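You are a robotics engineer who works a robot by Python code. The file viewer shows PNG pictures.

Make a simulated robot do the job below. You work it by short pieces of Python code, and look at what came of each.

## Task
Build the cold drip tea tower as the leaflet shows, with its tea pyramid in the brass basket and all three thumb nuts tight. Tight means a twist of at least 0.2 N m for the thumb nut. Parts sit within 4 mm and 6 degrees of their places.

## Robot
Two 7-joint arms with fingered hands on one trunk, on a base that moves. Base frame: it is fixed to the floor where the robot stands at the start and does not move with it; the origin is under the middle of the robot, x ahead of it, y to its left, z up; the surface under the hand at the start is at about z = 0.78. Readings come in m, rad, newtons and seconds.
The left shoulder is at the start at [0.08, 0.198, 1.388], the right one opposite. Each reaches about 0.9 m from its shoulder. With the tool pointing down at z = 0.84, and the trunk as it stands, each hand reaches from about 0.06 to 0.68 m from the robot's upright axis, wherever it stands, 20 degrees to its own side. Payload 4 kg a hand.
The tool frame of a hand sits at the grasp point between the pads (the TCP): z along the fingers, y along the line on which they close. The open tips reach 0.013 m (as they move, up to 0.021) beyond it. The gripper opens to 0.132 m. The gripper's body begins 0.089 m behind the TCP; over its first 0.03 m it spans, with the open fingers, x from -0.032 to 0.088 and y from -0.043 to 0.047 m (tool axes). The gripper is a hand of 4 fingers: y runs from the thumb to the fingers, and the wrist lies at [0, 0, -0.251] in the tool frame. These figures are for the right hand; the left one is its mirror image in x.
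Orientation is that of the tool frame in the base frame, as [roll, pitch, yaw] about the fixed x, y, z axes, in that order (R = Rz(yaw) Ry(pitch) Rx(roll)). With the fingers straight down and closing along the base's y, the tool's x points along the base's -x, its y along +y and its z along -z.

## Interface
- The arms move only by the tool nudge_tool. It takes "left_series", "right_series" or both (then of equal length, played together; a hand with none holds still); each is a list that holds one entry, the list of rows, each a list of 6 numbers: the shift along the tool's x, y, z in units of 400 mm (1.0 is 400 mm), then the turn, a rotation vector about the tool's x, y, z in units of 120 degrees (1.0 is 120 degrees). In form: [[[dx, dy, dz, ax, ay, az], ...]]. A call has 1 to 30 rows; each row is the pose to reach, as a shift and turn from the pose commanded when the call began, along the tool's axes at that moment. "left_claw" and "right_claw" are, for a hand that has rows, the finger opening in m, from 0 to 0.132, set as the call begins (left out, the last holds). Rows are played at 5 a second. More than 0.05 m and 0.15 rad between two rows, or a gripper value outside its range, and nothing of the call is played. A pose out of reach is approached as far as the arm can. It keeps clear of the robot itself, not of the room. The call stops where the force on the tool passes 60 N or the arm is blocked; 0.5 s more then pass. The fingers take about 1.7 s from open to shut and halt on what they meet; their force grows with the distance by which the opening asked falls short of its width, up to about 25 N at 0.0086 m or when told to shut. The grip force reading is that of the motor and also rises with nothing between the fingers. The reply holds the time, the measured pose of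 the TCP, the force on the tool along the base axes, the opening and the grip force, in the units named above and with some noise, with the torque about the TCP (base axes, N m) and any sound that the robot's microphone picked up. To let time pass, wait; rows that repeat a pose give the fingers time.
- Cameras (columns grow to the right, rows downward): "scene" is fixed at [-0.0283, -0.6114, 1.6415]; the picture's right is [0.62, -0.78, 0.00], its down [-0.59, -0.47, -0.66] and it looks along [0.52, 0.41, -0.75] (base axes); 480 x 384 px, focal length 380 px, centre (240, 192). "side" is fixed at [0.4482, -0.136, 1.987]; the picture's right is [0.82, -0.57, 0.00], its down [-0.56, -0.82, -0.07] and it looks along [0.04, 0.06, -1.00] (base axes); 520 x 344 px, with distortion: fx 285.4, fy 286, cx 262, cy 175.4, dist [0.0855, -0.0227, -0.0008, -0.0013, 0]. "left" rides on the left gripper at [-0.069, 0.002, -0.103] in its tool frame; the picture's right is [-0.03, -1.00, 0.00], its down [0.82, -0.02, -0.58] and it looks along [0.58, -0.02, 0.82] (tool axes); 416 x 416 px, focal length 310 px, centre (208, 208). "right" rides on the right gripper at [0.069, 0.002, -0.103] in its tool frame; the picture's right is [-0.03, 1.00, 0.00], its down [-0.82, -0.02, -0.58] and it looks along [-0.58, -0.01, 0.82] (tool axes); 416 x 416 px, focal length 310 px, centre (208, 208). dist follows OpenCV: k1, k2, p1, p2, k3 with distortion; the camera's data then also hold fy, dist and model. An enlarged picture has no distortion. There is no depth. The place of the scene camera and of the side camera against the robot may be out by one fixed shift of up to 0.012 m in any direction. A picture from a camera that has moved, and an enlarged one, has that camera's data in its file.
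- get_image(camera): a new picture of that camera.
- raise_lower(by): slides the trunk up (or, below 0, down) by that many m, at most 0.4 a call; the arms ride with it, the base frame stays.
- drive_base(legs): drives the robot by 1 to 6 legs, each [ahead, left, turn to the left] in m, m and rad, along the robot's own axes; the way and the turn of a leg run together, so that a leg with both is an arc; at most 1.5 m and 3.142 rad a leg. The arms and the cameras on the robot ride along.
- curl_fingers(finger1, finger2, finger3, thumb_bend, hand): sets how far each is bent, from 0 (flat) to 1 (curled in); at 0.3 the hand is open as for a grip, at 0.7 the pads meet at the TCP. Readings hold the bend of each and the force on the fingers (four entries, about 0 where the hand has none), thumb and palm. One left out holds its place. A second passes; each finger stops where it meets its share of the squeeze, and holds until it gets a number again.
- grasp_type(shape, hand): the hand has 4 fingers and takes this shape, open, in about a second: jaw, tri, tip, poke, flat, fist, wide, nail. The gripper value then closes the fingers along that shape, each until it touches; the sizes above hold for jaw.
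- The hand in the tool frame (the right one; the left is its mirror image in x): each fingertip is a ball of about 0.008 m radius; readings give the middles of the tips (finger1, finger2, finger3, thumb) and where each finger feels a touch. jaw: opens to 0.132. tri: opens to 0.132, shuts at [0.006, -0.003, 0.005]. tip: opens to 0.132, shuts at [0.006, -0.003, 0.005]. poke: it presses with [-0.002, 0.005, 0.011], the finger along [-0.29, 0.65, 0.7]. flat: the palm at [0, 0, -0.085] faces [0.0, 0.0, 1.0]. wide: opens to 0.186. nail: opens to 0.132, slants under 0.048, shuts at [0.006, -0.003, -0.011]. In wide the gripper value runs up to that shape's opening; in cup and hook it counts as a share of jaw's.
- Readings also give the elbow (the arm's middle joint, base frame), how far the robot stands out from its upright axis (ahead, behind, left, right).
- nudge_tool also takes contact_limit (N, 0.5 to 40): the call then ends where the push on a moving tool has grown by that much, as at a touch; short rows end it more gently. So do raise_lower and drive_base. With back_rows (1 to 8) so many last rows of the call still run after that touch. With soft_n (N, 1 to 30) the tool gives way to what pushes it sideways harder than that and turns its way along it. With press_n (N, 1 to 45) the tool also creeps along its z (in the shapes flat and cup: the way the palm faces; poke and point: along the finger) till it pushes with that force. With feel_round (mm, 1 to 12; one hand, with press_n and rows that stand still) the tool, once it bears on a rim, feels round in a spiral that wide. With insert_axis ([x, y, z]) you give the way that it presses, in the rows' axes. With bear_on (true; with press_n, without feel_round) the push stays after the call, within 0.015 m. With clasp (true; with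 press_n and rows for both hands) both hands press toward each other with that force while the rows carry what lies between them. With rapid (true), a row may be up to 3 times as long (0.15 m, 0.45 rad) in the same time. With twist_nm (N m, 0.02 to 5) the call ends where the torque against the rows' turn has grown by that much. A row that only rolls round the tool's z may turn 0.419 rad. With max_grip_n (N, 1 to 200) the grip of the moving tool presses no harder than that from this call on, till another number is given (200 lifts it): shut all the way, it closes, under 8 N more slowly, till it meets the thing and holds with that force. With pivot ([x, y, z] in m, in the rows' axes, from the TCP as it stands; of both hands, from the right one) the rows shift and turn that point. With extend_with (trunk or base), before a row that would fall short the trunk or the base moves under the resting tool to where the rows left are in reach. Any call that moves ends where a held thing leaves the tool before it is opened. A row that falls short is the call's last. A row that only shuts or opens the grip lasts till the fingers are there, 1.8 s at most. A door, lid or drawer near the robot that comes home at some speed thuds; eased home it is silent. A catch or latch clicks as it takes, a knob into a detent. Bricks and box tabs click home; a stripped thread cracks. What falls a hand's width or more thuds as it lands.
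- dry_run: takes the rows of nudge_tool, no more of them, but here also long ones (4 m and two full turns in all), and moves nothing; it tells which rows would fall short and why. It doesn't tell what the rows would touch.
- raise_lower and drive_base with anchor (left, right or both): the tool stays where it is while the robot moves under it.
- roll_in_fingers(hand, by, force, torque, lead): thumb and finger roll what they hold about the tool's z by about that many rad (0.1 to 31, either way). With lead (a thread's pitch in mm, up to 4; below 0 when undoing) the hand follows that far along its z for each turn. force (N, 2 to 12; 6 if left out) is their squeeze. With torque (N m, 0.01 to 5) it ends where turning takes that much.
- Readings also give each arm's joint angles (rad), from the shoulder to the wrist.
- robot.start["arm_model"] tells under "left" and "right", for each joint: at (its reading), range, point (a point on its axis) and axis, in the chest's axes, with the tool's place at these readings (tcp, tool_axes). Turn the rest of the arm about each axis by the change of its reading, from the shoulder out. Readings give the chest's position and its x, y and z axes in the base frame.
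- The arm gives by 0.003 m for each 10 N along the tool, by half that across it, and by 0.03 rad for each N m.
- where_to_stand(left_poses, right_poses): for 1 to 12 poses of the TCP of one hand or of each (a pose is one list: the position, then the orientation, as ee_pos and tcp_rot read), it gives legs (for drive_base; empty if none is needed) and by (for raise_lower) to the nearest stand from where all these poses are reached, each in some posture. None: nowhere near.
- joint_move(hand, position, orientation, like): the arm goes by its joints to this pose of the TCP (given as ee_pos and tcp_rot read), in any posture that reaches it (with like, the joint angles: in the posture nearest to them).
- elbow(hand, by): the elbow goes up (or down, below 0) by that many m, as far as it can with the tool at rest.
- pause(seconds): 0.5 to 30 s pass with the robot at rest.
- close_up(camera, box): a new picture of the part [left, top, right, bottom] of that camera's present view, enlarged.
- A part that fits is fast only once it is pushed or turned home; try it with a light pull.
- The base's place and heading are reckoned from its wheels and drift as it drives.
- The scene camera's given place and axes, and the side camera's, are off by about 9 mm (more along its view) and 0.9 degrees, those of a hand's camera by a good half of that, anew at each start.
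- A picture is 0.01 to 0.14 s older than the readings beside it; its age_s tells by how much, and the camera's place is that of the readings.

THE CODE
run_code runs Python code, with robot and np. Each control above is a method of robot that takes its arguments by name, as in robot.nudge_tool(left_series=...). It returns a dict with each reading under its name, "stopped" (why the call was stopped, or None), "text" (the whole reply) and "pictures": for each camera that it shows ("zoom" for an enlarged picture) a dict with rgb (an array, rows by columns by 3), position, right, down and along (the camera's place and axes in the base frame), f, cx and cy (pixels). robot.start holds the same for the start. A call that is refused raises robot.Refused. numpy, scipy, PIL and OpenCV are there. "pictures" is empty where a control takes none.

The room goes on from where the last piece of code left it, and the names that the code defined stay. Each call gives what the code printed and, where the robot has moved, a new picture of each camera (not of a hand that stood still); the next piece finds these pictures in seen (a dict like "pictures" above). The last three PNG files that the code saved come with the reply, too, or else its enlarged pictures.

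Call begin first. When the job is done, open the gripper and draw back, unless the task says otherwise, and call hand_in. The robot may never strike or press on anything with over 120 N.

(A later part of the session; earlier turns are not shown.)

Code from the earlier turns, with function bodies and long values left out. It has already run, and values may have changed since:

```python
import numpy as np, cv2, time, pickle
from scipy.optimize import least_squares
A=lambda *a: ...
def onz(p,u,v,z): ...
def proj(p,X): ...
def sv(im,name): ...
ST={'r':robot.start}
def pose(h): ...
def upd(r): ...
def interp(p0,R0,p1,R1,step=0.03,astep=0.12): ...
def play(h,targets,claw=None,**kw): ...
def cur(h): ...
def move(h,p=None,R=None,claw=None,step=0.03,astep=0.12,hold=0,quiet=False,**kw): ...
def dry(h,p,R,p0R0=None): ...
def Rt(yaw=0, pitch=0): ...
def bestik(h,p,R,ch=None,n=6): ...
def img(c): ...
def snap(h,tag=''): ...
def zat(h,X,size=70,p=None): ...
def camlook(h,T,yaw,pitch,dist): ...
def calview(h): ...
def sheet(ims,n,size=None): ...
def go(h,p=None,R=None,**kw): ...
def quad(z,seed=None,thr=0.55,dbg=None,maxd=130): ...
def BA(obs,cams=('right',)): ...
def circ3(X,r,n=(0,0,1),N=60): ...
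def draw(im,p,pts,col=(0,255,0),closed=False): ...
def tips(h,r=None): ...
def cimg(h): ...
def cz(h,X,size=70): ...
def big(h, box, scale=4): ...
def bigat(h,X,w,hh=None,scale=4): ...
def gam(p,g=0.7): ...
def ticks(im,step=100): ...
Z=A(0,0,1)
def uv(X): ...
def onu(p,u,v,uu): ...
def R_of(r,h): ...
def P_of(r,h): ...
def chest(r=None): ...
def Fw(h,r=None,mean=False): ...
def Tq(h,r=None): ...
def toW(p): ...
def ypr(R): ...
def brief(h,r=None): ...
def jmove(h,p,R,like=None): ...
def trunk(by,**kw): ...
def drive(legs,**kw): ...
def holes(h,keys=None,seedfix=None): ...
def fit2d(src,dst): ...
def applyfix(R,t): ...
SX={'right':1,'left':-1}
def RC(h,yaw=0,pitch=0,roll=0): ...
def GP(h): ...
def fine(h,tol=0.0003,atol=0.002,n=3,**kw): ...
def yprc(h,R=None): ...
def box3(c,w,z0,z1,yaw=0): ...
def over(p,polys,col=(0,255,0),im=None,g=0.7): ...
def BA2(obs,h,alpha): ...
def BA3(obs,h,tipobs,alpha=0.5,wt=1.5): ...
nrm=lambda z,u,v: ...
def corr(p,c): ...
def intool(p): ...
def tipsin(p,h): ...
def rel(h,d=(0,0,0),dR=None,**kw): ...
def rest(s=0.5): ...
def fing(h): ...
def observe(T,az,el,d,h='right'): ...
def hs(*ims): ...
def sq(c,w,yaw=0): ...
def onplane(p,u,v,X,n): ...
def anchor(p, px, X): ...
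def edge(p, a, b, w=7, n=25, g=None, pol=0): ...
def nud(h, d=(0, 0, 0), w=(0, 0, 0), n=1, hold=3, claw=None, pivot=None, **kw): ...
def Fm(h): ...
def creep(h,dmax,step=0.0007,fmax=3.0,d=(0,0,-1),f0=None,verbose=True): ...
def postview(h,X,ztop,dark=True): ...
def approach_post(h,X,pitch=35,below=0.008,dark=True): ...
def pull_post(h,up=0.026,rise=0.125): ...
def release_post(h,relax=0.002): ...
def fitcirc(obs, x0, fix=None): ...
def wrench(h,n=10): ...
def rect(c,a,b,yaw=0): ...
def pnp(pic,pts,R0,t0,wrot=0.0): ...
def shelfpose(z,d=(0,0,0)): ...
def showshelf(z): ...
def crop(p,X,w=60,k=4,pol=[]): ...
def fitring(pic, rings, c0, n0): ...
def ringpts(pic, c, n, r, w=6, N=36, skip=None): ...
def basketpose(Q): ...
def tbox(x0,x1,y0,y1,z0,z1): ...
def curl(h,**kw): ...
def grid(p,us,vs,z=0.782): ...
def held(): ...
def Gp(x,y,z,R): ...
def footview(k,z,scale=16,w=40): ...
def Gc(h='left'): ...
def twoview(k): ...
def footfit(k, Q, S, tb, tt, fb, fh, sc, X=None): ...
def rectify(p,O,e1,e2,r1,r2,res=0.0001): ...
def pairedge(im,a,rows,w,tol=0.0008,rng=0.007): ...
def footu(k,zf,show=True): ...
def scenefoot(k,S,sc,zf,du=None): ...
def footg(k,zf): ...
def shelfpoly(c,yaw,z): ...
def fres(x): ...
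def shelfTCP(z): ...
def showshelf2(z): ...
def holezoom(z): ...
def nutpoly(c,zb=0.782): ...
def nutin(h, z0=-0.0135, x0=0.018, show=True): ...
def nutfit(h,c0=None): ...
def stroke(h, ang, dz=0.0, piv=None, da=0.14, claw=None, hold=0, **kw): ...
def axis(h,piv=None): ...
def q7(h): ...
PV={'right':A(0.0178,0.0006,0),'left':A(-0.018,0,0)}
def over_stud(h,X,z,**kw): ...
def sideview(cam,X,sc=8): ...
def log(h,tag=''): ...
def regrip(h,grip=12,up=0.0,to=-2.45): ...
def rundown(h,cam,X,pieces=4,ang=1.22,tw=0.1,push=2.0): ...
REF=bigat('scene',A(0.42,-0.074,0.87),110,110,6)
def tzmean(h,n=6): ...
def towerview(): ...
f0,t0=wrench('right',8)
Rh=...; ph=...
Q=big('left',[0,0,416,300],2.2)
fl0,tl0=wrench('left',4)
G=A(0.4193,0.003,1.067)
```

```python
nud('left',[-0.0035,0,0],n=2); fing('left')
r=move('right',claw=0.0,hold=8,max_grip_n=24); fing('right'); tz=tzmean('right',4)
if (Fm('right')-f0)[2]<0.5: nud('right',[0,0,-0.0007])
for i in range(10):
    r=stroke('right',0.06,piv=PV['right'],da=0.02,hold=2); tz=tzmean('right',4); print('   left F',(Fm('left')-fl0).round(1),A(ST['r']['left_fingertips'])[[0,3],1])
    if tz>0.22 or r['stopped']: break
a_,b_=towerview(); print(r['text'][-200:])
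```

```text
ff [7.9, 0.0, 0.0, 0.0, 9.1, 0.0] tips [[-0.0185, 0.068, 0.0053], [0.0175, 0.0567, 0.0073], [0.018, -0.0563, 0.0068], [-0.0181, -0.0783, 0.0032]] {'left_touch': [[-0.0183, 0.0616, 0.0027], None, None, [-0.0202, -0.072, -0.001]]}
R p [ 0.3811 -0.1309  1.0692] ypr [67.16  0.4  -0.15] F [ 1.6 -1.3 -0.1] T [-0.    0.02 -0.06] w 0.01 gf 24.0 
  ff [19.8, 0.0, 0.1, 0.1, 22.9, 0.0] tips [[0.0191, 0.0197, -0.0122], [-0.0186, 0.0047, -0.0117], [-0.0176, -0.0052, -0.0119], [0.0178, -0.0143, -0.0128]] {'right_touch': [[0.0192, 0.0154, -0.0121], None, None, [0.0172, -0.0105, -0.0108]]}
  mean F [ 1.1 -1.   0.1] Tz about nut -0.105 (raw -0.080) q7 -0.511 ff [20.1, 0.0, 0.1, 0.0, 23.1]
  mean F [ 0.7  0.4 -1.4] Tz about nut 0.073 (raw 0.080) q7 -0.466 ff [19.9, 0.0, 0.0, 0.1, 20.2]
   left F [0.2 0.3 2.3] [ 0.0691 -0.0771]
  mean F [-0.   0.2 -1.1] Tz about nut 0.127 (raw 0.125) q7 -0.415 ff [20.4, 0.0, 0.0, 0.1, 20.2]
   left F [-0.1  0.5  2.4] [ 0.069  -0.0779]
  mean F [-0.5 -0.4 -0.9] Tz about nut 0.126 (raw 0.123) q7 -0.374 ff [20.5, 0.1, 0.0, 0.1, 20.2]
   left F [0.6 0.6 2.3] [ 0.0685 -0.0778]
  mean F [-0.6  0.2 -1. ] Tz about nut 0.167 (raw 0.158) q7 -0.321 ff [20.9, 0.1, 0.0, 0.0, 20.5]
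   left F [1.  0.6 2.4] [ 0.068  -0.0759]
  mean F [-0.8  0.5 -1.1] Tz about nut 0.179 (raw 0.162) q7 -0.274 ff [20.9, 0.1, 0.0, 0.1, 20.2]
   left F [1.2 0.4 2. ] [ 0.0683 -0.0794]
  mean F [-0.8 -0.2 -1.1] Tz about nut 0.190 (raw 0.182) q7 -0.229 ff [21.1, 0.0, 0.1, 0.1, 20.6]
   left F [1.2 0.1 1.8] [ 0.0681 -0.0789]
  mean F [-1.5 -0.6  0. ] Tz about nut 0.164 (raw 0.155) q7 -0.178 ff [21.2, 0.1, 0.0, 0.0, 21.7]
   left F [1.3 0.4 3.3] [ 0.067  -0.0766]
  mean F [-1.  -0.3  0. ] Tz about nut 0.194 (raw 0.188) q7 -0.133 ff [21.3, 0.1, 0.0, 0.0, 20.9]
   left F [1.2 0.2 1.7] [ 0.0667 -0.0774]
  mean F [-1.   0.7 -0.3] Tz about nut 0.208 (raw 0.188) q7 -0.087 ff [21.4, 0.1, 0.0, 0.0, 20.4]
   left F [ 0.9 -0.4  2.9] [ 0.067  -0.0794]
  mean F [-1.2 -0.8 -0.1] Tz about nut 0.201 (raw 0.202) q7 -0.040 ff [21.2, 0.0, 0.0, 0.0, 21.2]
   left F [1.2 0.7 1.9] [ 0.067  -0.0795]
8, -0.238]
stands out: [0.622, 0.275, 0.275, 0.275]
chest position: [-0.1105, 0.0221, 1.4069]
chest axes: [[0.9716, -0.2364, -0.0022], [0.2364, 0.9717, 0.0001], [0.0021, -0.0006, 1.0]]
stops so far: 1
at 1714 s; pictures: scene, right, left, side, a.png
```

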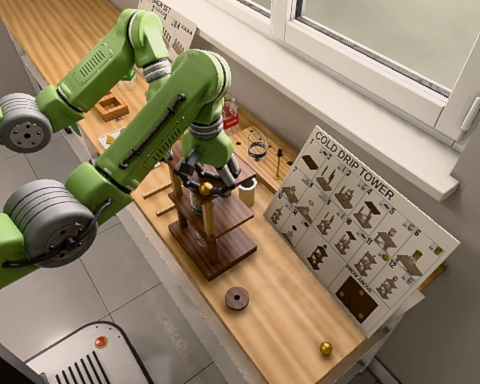

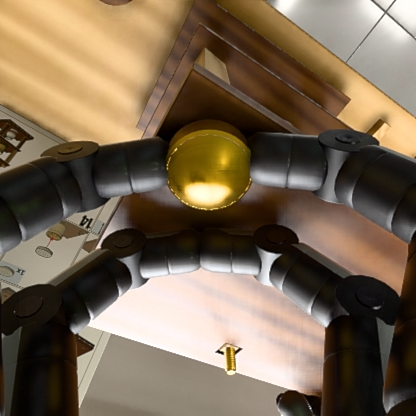

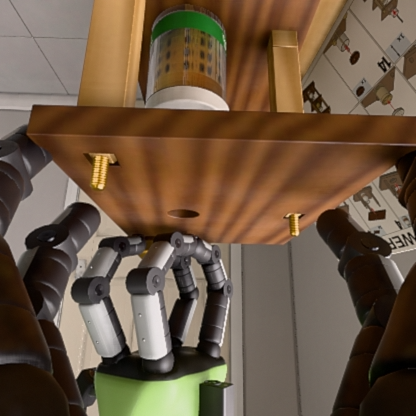

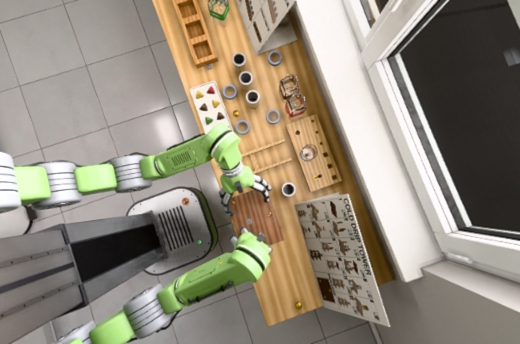

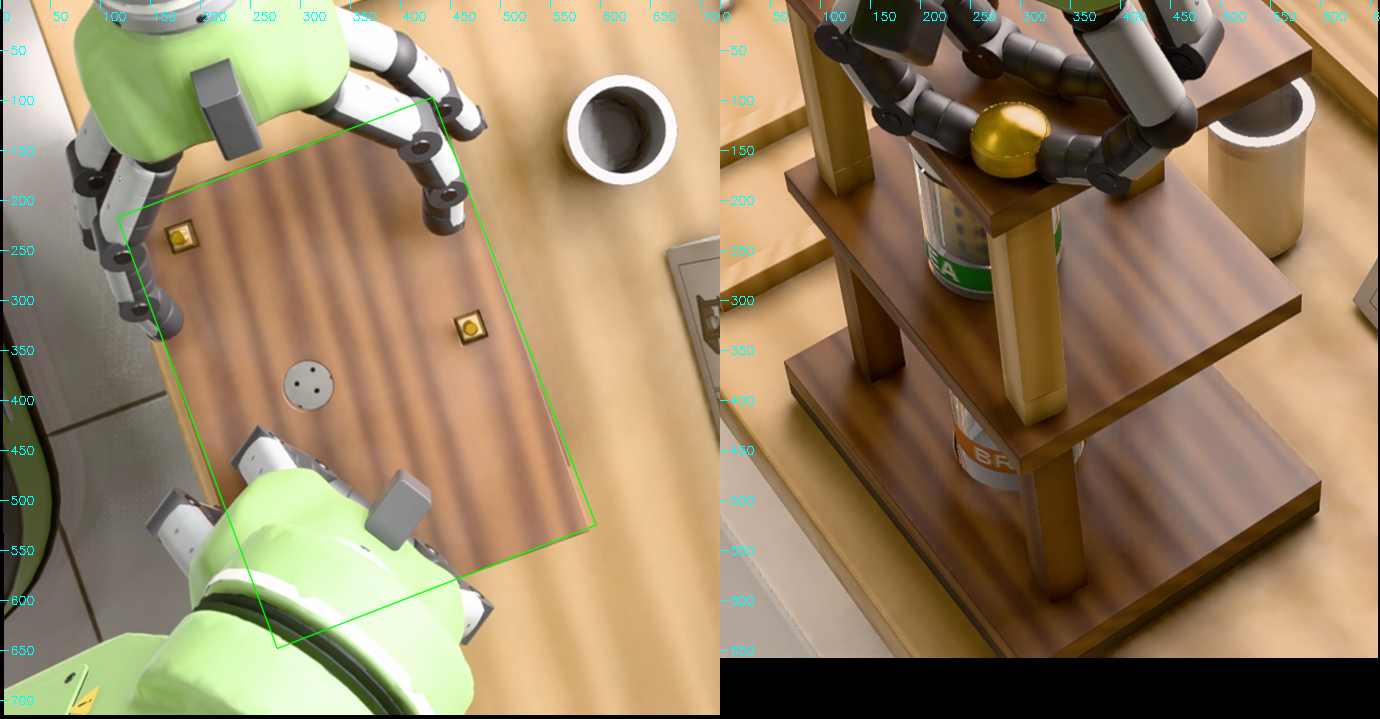

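```python
def rimpic(h): 
    return gam(big(h,[150,105,260,165],7),0.8)
nud('right',[0,0,-0.0008]); ims=[rimpic('right')]
for i in range(3):
    r=stroke('right',0.08,piv=PV['right'],da=0.02,hold=2); tz=tzmean('right',8); ims.append(rimpic('right'))
    if tz>0.28 or r['stopped']: break
sv(np.vstack([np.hstack(ims[:2]),np.hstack((ims+ims)[2:4])]),'a.png'); fing('right')
```

```text
mean F [-0.4  0.9  0.1] Tz about nut 0.189 (raw 0.171) q7 0.017 ff [22.0, 0.0, 0.0, 0.0, 21.3]
  mean F [-1.   0.4  0.7] Tz about nut 0.242 (raw 0.229) q7 0.154 ff [22.9, 0.0, 0.0, 0.0, 22.5]
  mean F [-1.7  0.4  0.1] Tz about nut 0.229 (raw 0.212) q7 0.209 ff [23.7, 0.1, 0.0, 0.1, 22.5]
  ff [23.7, 0.1, 0.0, 0.1, 22.5, 0.0] tips [[0.018, 0.0216, -0.0111], [-0.0175, 0.0038, -0.0116], [-0.0176, -0.0052, -0.0119], [0.0187, -0.014, -0.0122]] {'right_touch': [[0.0179, 0.0161, -0.0122], None, None, [0.0192, -0.0089, -0.0121]]}
at 1733 s; pictures: scene, right, left, side, a.png
```

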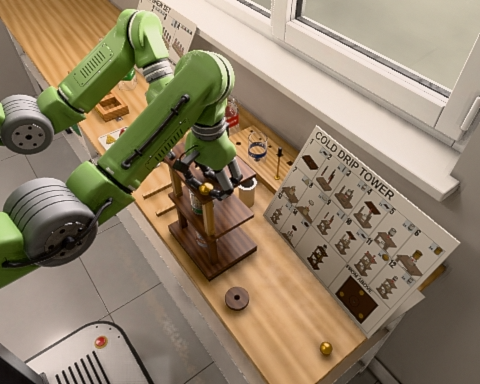

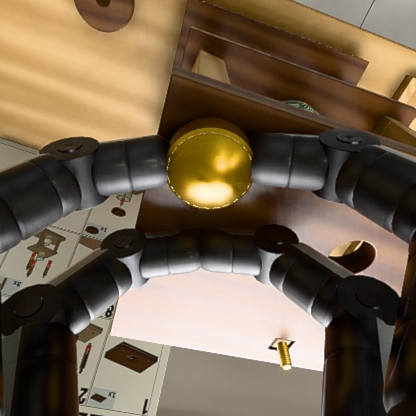

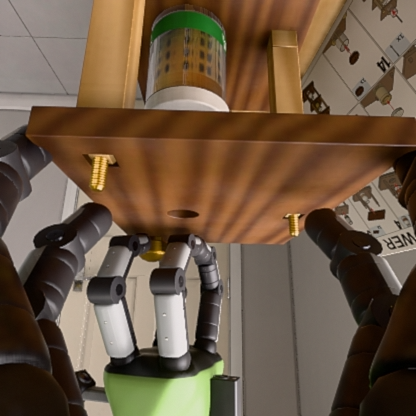

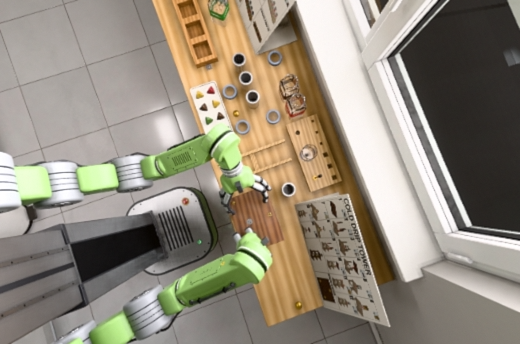

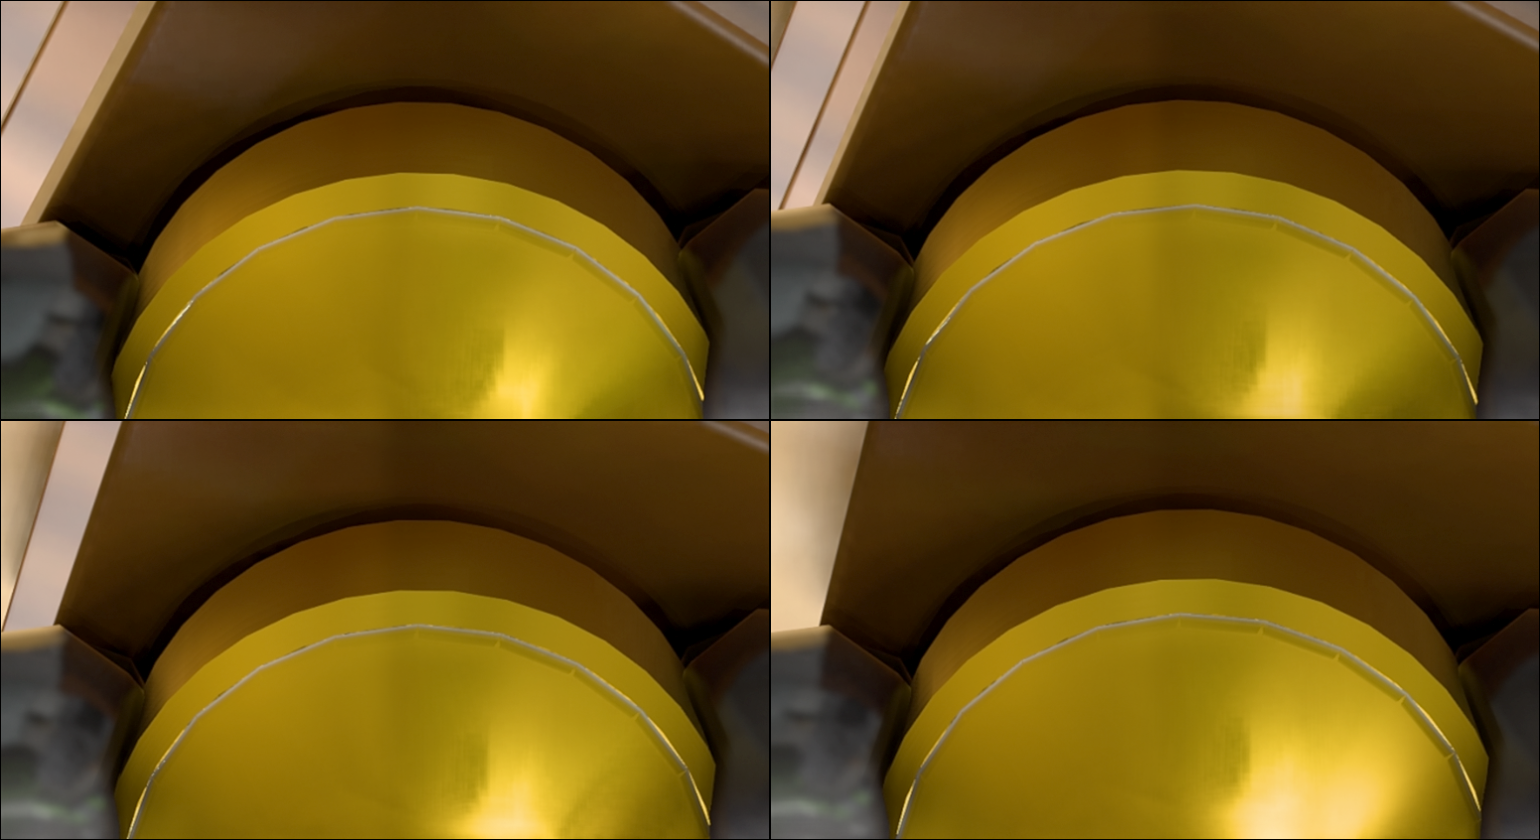

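```python
ims=[rimpic('right')]
for i in range(7):
    r=stroke('right',0.1,piv=PV['right'],da=0.025,hold=2); tz=tzmean('right',8); 
    ims.append(rimpic('right'))
    if tz>0.29 or r['stopped']: break
print(r['text'][-120:])
sv(np.vstack([np.hstack(ims[:2]),np.hstack(ims[-2:])]),'b.png'); fing('right'); a_,b_=towerview()
```

```text
mean F [-1.7 -0.1  0.1] Tz about nut 0.265 (raw 0.260) q7 0.311 ff [23.9, 0.0, 0.0, 0.0, 23.2]
  mean F [-1.6  0.2 -0.1] Tz about nut 0.250 (raw 0.242) q7 0.394 ff [22.4, 0.0, 0.0, 0.0, 22.4]
  mean F [-1.7  0.5  0. ] Tz about nut 0.247 (raw 0.239) q7 0.518 ff [22.5, 0.0, 0.1, 0.1, 21.9]
  mean F [-2.   0.   1.8] Tz about nut 0.325 (raw 0.328) q7 0.616 ff [24.5, 0.0, 0.1, 0.1, 24.7]
0226, 1.4098]
chest axes: [[0.9717, -0.2364, -0.0023], [0.2364, 0.9717, 0.0001], [0.0022, -0.0006, 1.0]]
stops so far: 1
  ff [24.5, 0.0, 0.1, 0.1, 24.7, 0.1] tips [[0.018, 0.0216, -0.0111], [-0.0185, 0.0017, -0.0131], [-0.0185, -0.005, -0.014], [0.0182, -0.0141, -0.0106]] {'right_touch': [[0.017, 0.0181, -0.012], None, None, [0.0192, -0.0092, -0.0117]]}
at 1756 s; pictures: scene, right, left, side, b.png, a.png
```

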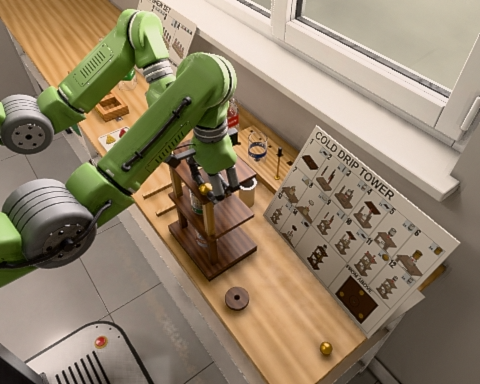

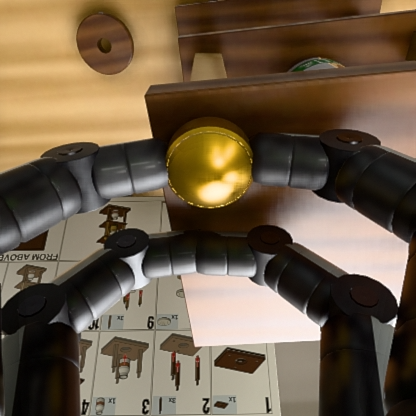

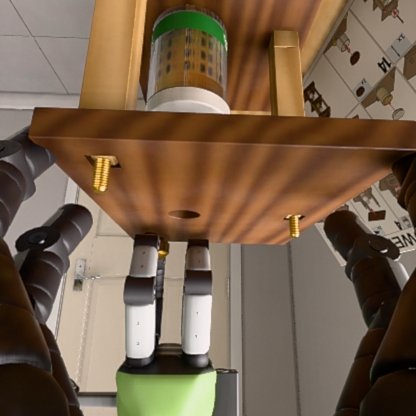

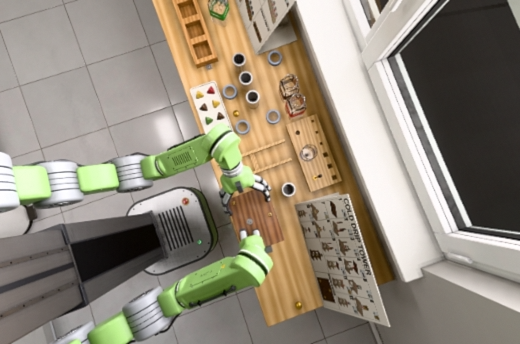

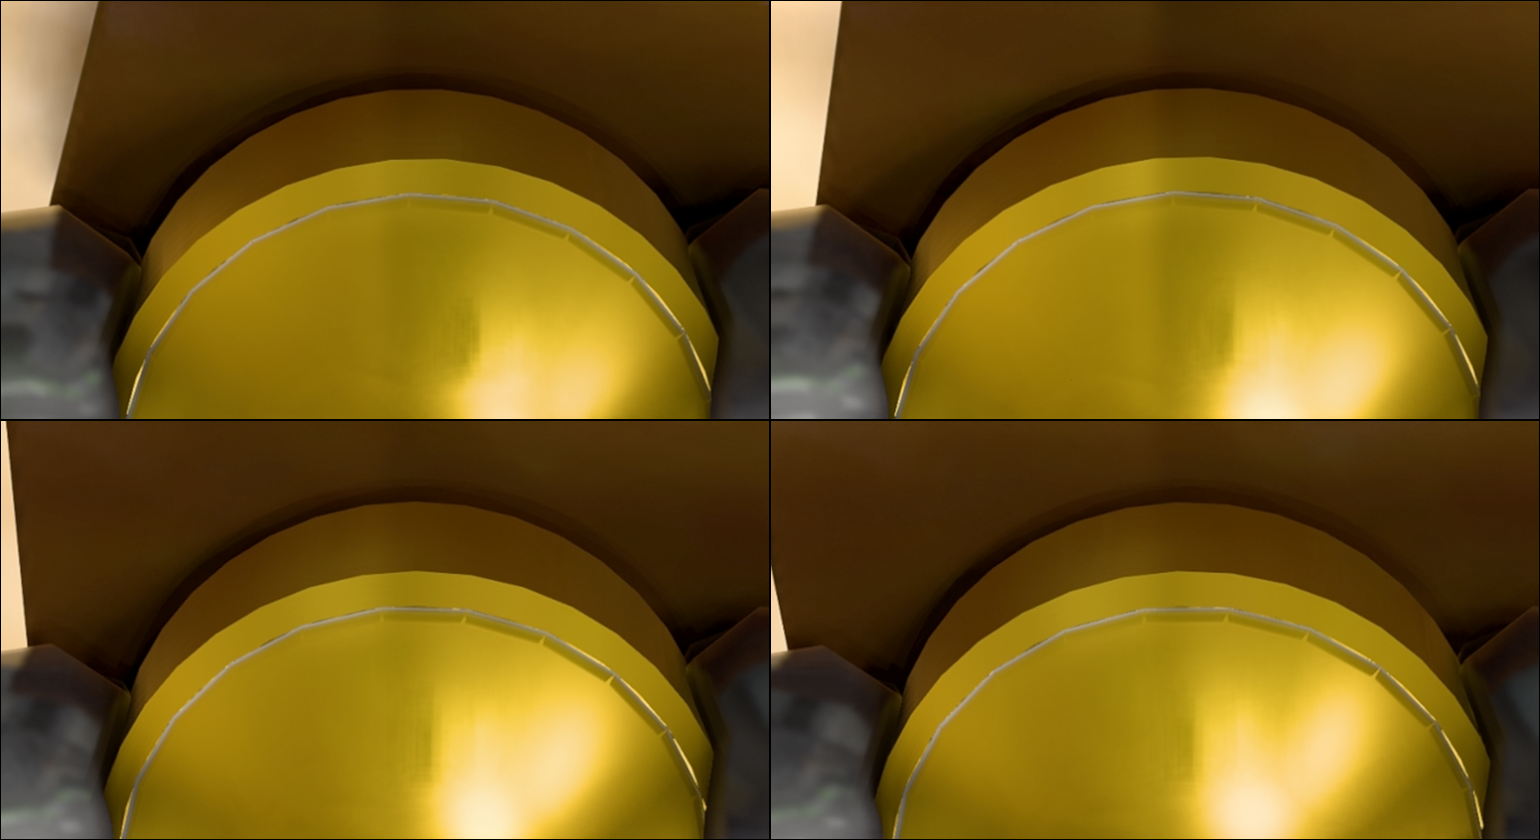

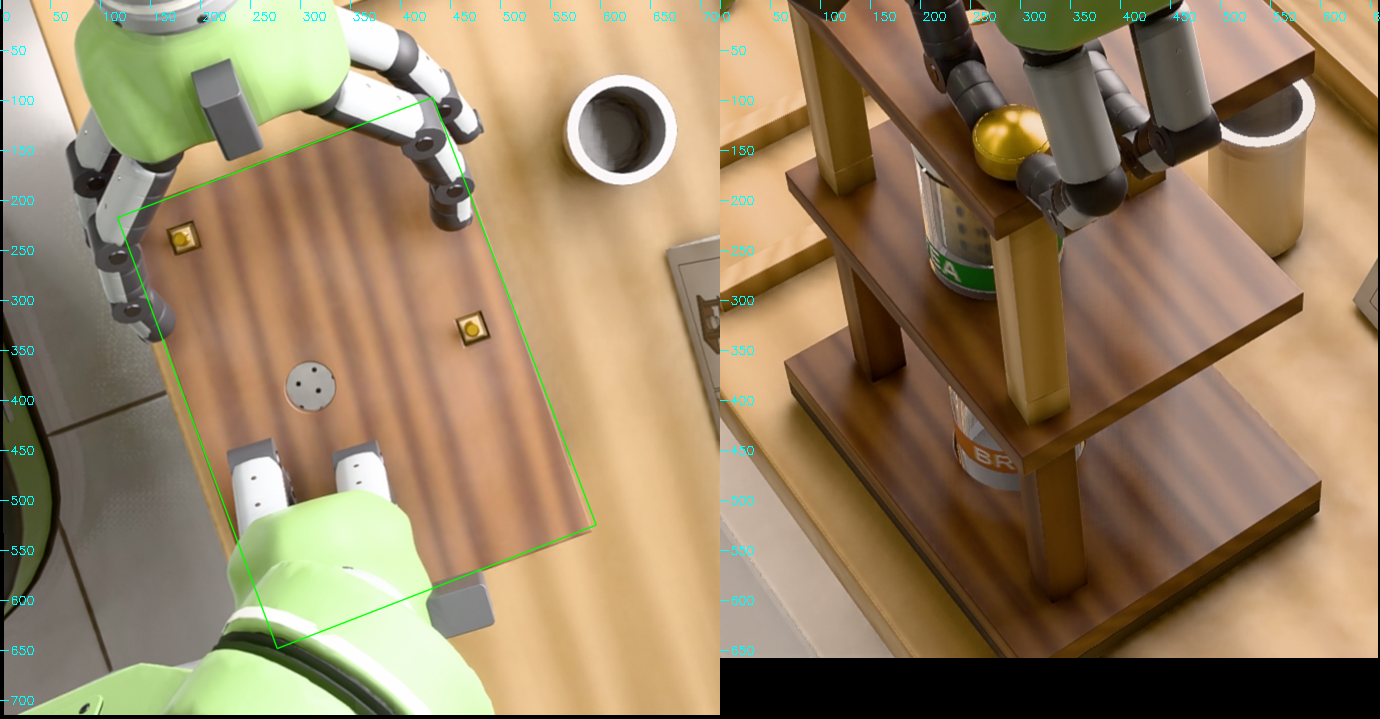

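```python
move('right',claw=0.042,hold=5)
go('right',cur('right')[0]+A(0,0,0.034),step=0.01,contact_limit=3)
move('left',claw=0.158,hold=4)
Rn=cur('left')[1]; go('left',cur('left')[0]-0.05*Rn[:,2]+0.01*Z,step=0.012,quiet=True)
go('right',A(0.42,-0.36,1.10),step=0.025)
go('left',A(0.43,0.10,1.12),RC('left',-95,42),step=0.02)
rest(0.5); a_,b_=towerview(); print(chest()[0])
sv(gam(big('left',[90,0,370,280],2.5),0.8)[::-1,::-1].copy(),'b.png')
```

```text
R p [ 0.3906 -0.1485  1.0762] ypr [-4.18 -0.    1.35] F [ 0.5  0.8 12.9] T [0.47 0.14 0.02] w 0.0434 gf 0.0 
R p [ 0.3915 -0.149   1.0759] ypr [-4.13 -0.11  0.95] F [-0.3 -0.6  0.4] T [ 0.03  0.02 -0.02] w 0.0429 gf 0.1 STOP stopped in row 1 (right hand): the force on the tool changed by as much as was asked; the commanded pose now lies on the row's line, as far along as the tool got
L p [ 0.4165 -0.009   1.0816] ypr [ 90.54 -37.87   0.15] F [-1.  -0.4 -0.3] T [ 0.   -0.01  0.03] w 0.1583 gf 0.0 
R p [ 0.4196 -0.3597  1.1017] ypr [-4.24 -0.   -0.15] F [ 0.2 -0.3  0.9] T [ 0.02 -0.03  0.03] w 0.0417 gf 0.0 
L p [0.4287 0.0982 1.1216] ypr [ 84.87 -42.46   0.03] F [-0.2 -0.1  0. ] T [-0.02 -0.   -0.03] w 0.1583 gf 0.0 
[-0.1135 -0.0071  1.4103]
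at 1769 s; pictures: scene, right, left, side, a.png, b.png
```

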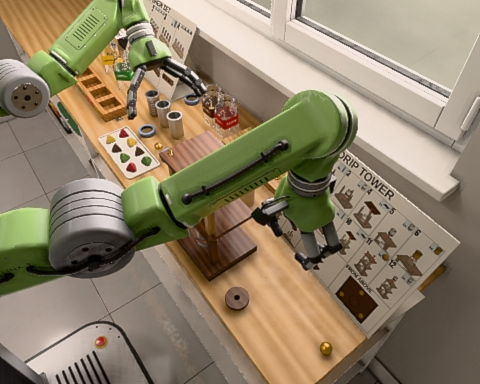

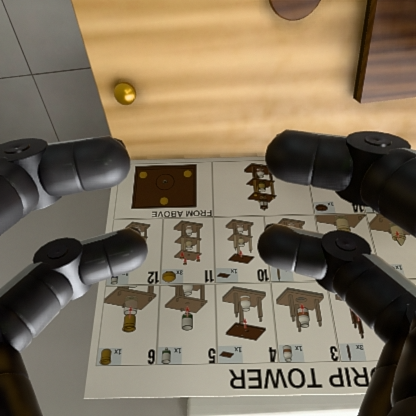

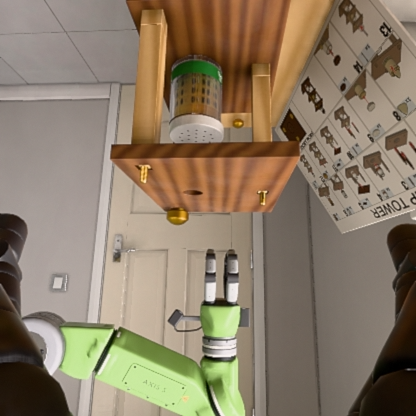

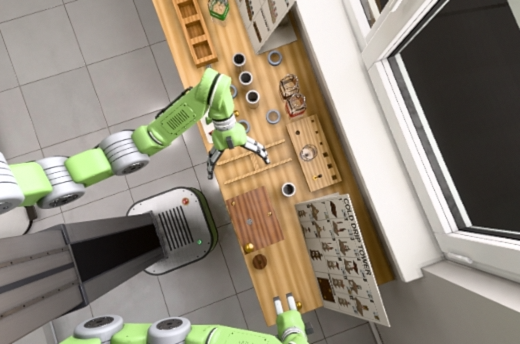

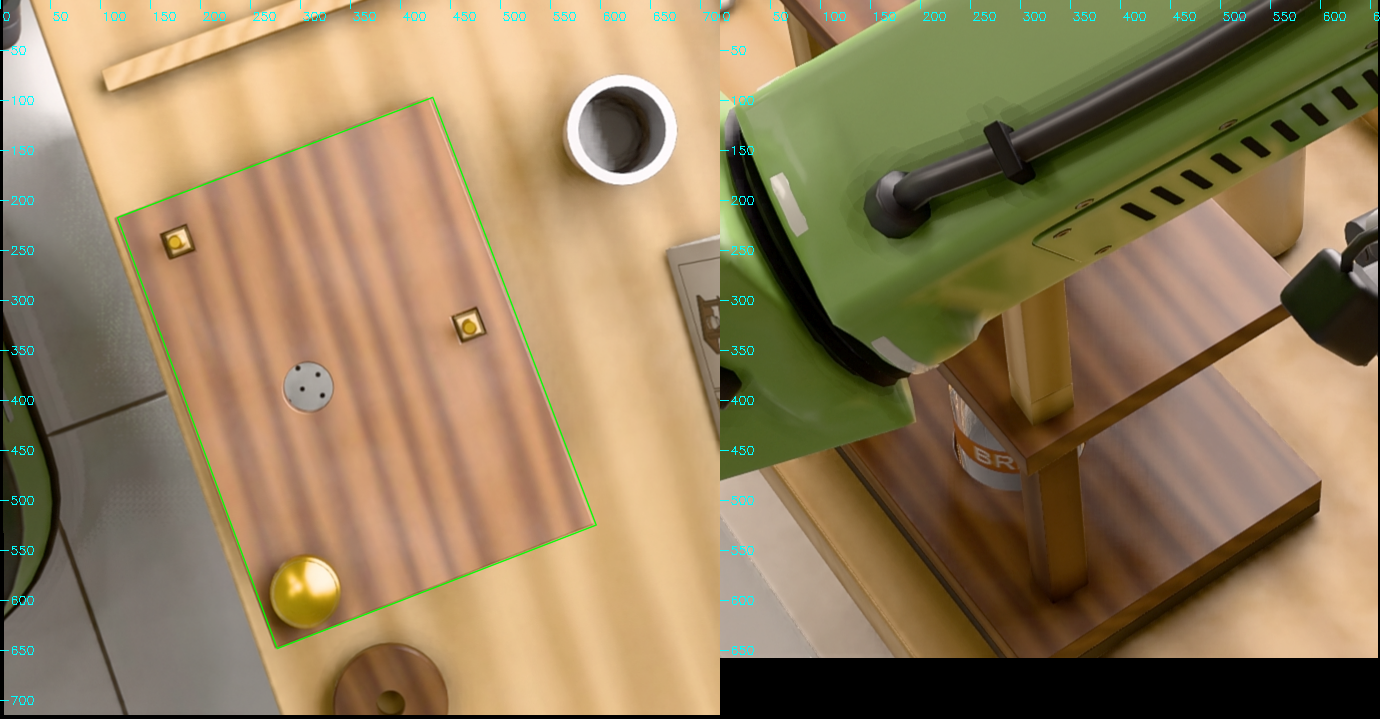

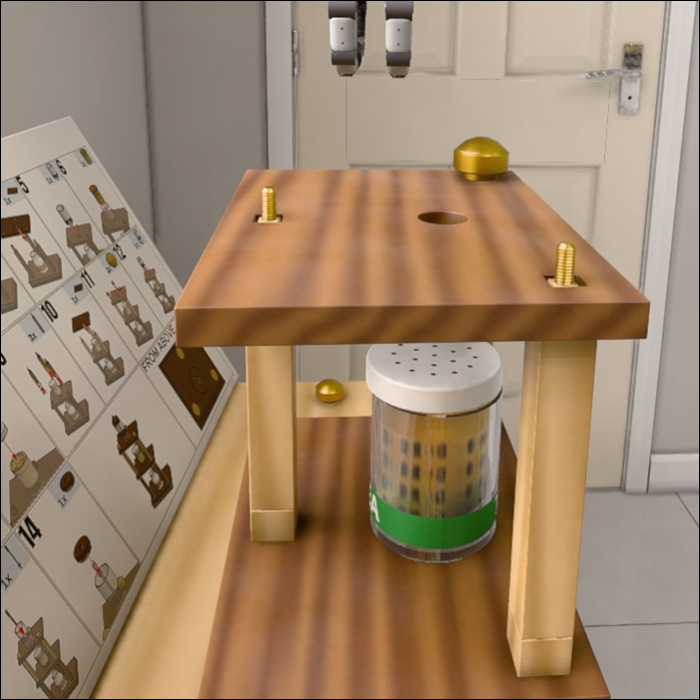

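```python
print([k for k in ST['r'] if not k.startswith(('left','right'))])
go('right',A(0.30,-0.46,0.97),RC('right',40,25),step=0.035); rest(0.5)
NOW=bigat('scene',A(0.42,-0.074,0.87),110,110,6)
sv(hs(ticks(gam(REF,0.8),50),ticks(gam(NOW,0.8),50)),'a.png')
Q=bigat('right',A(0.42,-0.074,0.93),190,260,3.5); sv(gam(Q,0.75)[::-1,::-1].copy(),'b.png')
```

```text
['stopped', 'text', 'time_s', 'trunk travel left (down, up)', 'robot x, y, heading', 'stands out', 'chest position', 'chest axes', 'pictures', 'arm_model', 'stops so far', 'stopped in row 2 (right hand)', 'stopped in row 7 (left hand)', 'stopped in row 5 (right hand)', 'stopped in row 4 (left hand)', 'stopped in row 6 (left hand)', 'stopped in row 5 (left hand)', 'fingers rolled', 'strokes', 'stopped in row 1 (right hand)']
R p [ 0.3005 -0.4604  0.9714] ypr [40.23 25.27  0.03] F [-0.5 -0.8 -0.3] T [-0.01 -0.01  0.  ] w 0.0417 gf 0.2
at 1771 s; pictures: scene, right, side, a.png, b.png
```

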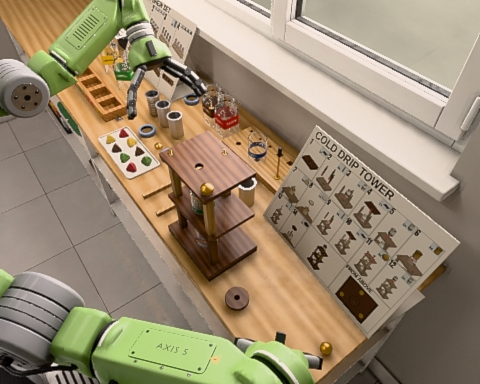

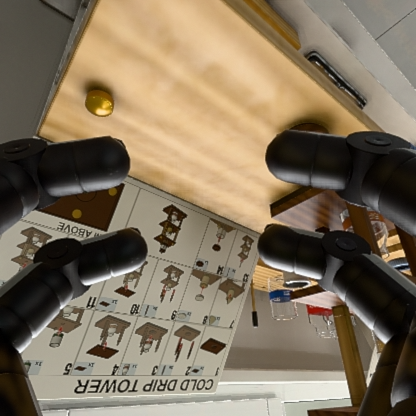

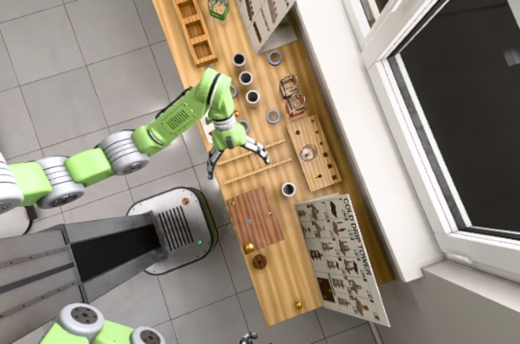

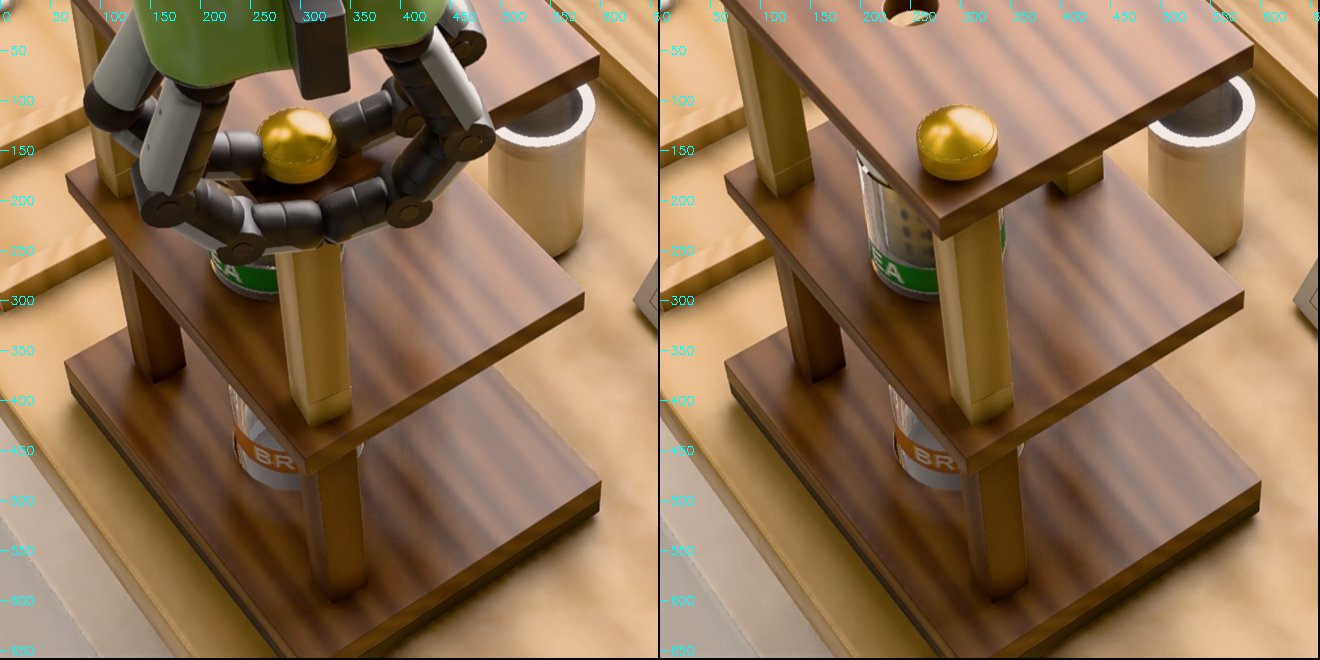

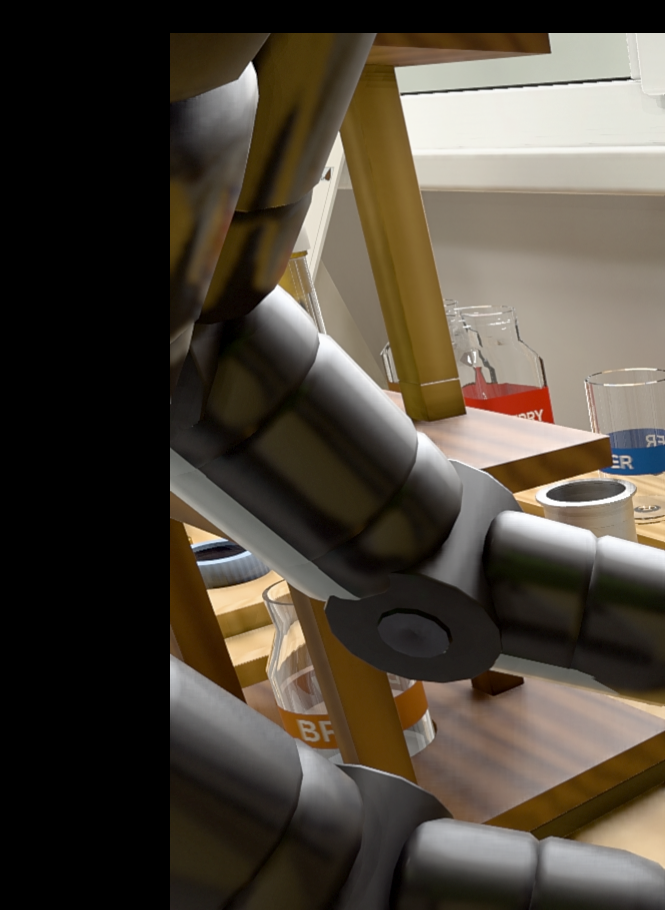

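```python
def must(r):
    assert not r['stopped'], r['stopped']
    return r
def nutlocate(h,N,z=0.7935,w=14):
    p0,R0=pose(h); Q=bigat(h,A(N[0],N[1],z),130,130,4.5); c=A(N[0],N[1],z); cc=proj(Q,c)
    for ww in (w*3,8):
        cc=proj(Q,c); pts=ringpts(Q,c,Z,0.0135,w=ww,N=48,skip=lambda q:q[1]<cc[1]-15)
        f=lambda x:np.array([np.linalg.norm(onz(Q,*q,z)[:2]-x)-0.0135 for q in pts])*1000
        s=least_squares(f,c[:2],loss='cauchy',f_scale=0.2,x_scale=0.001); c=A(*s.x,z)
    im=over(Q,[circ3(c,0.0135,Z)],g=0.8)
    for q in pts: cv2.circle(im,(int(q[0]),int(q[1])),2,(255,0,0),-1)
    G=Q['pt']+Q['Rt']@PV[h]; print('nut',c,'pinch',G,'res',np.median(np.abs(s.fun)).round(2),len(pts))
    return c-G,im
trunk(1.335-chest()[0][2]); brief('left')
R=RC('right',0,0); N2=A(0.456,-0.4652,0.79)
go('right',A(0.42,-0.46,0.89),R,step=0.03,claw=0.04,quiet=True)
go('right',A(N2[0],N2[1],0.818)-R@PV['right'],R,step=0.015); rest(0.5)
d,im=nutlocate('right',N2); sv(im,'a.png'); print(d)
```

```text
chest [-0.114  -0.007   1.3367] None
L p [0.4292 0.0982 1.0452] ypr [ 84.98 -42.17   0.03] F [-0.4 -0.2 -1.3] T [0.01 0.   0.02] w 0.1583 gf 0.0 
R p [ 0.473  -0.4679  0.8172] ypr [ 0.11  0.11 -0.03] F [-0.3  1.2  0.7] T [-0.03  0.02  0.  ] w 0.0407 gf 0.0 
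nut [ 0.4552 -0.4648  0.7935] pinch [ 0.4551 -0.4664  0.8166] res 0.17 24
[ 0.0001  0.0016 -0.0231]
at 1778 s; pictures: scene, right, left, side, a.png
```

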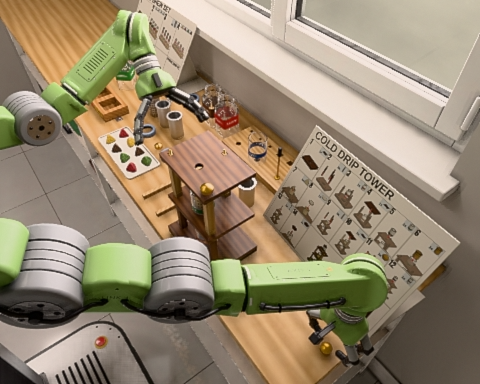

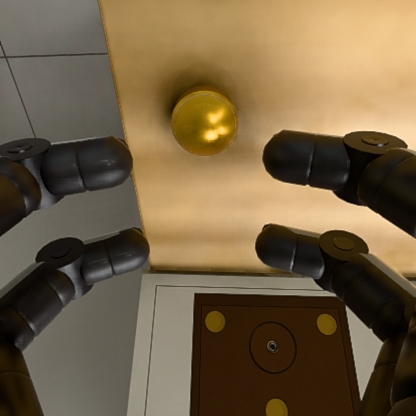

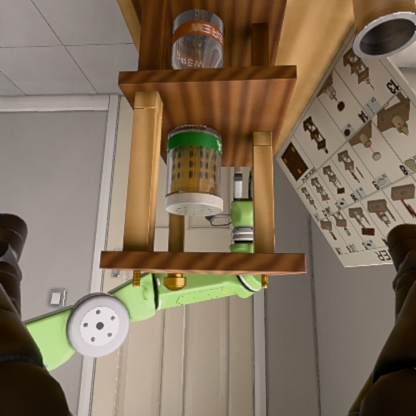

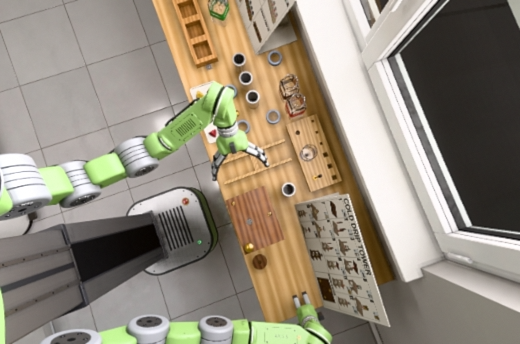

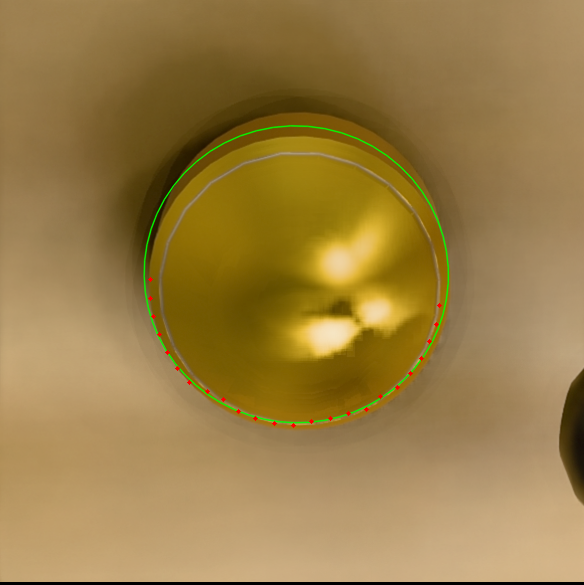

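```python
def picknut(h,d,grip=12):
    must(rel(h,[d[0],d[1],-0.012],step=0.006,quiet=True))
    z=cur(h)[0][2]; must(rel(h,[0,0,0.7855-z],step=0.005,contact_limit=3))
    ff,_=wrench(h,2); s,F=creep(h,0.011,0.001,1.0,f0=ff); assert F[2]>0.8
    nud(h,[0,0,0.0022])
    r=move(h,claw=0.0,hold=7,max_grip_n=grip); fing(h); assert r[h+'_finger forces'][0]>6
    must(rel(h,[0,0,0.03],step=0.006)); fing(h)
    Q,Pt=nutfit(h); c0=A(0.018*SX[h],0,-0.0128)
    return ticks(over(Pt,[circ3(c0,0.0135,Z),circ3(c0+A(0,0,0.0085),0.0135,Z)],g=0.8),50)
im=picknut('right',A(0.0008,0.0019)); sv(im,'a.png')
```

```text
R p [ 0.4754 -0.4658  0.7826] ypr [ 0.11 -0.    0.09] F [ 0.6 -0.2 -0.3] T [ 0.05 -0.02  0.01] w 0.0407 gf 0.0 
creep [(1.0, [-0.1, 0.1, 0.2]), (2.0, [-0.3, 0.5, 0.2]), (3.0, [0.2, -0.1, -0.1]), (4.0, [0.1, -0.1, -0.1]), (5.0, [0.1, -0.0, -0.0]), (6.0, [-0.1, 0.1, 0.2]), (7.0, [-0.4, -0.2, 0.0]), (8.0, [-0.0, -0.1, 1.9])] 
R p [ 0.4753 -0.4643  0.779 ] ypr [ 0.11  0.11 -0.03] F [ 0.3 -0.8  1. ] T [-0.02  0.01  0.01] w 0.0103 gf 12.2 
  ff [11.2, 0.0, 0.0, 0.1, 11.2, 0.1] tips [[0.0176, 0.0181, -0.0109], [-0.0183, 0.0055, -0.0121], [-0.0185, -0.0052, -0.0118], [0.0175, -0.0183, -0.0112]] {'right_touch': [[0.0196, 0.0137, -0.011], None, None, [0.0169, -0.0132, -0.0109]]}
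R p [ 0.4758 -0.4642  0.8077] ypr [ 0.11 -0.    0.09] F [-0.1 -0.4 -1.9] T [ 0.02  0.   -0.02] w 0.0096 gf 12.1 
  ff [11.7, 0.0, 0.1, 0.1, 11.6, 0.0] tips [[0.0176, 0.0181, -0.0109], [-0.0183, 0.0055, -0.0121], [-0.0185, -0.0052, -0.0118], [0.0175, -0.0183, -0.0112]] {'right_touch': [[0.0201, 0.013, -0.0107], None, None, [0.0177, -0.0128, -0.0113]]}
at 1796 s; pictures: scene, right, side, a.png
```

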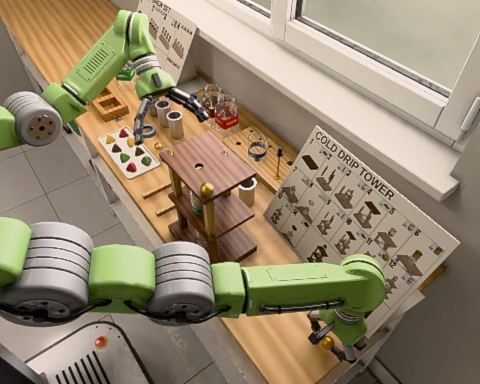

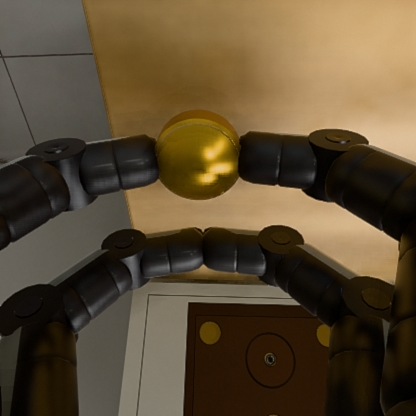

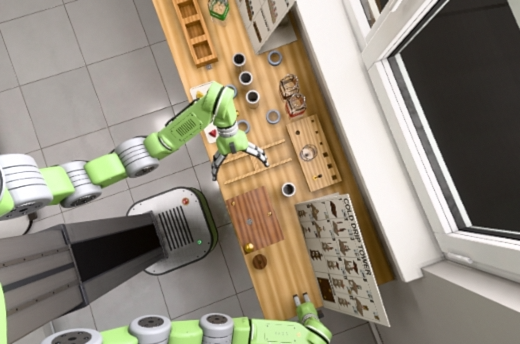

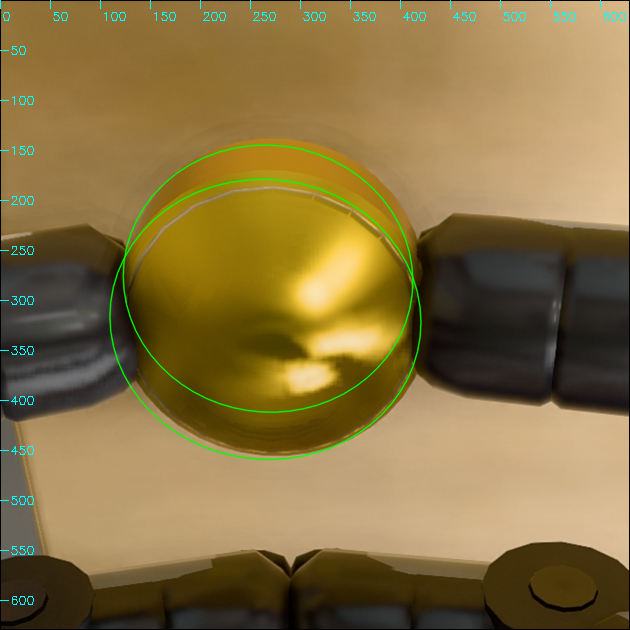

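```python
PV['right']=A(0.0184,0.0004,0)
go('right',A(0.44,-0.40,0.93),step=0.025,quiet=True)
trunk(1.433-chest()[0][2]); brief('left')
go('right',A(0.45,-0.33,1.114),step=0.025,quiet=True)
tot=-2.2-q7('right'); must(stroke('right',tot,piv=PV['right'],da=0.148))
XB=A(0.468,-0.0735,1.088)
p,Rl=observe(XB+0.004*Z,-95,8,0.32,'left'); print(p,yprc('left',Rl))
go('left',p,Rl,step=0.02)
over_stud('right',A(0.468,-0.0755),1.112,step=0.025); print(ST['r']['right_joint angles']); rest(0.5)
QL=bigat('left',XB+0.008*Z,70,70,8); QR=big('right',[120,0,300,230],3.5)
sv(hs(ticks(gam(QL,0.8),50),ticks(gam(QR,0.8),50)),'a.png')
```

```text
chest [-0.1115 -0.0075  1.4279] None
L p [0.4296 0.0972 1.1409] ypr [ 84.98 -42.17   0.03] F [ 0.5 -0.5 -0.9] T [0.02 0.01 0.01] w 0.1583 gf 0.1 
[0.4823 0.1202 1.1163] [-95.   46.7  -0. ]
L p [0.484  0.1207 1.1173] ypr [ 84.98 -46.75   0.21] F [-0.1 -0.   0. ] T [ 0.01 -0.02 -0.01] w 0.1583 gf 0.1 
R p [ 0.4551 -0.0634  1.1124] ypr [137.63   0.06  -0.09] F [-0.5  0.2  0.3] T [0.02 0.   0.  ] w 0.009 gf 12.2 
[-0.267, 0.237, 1.328, 0.403, 2.098, 2.574, -1.597]
at 1810 s; pictures: scene, right, left, side, a.png
```

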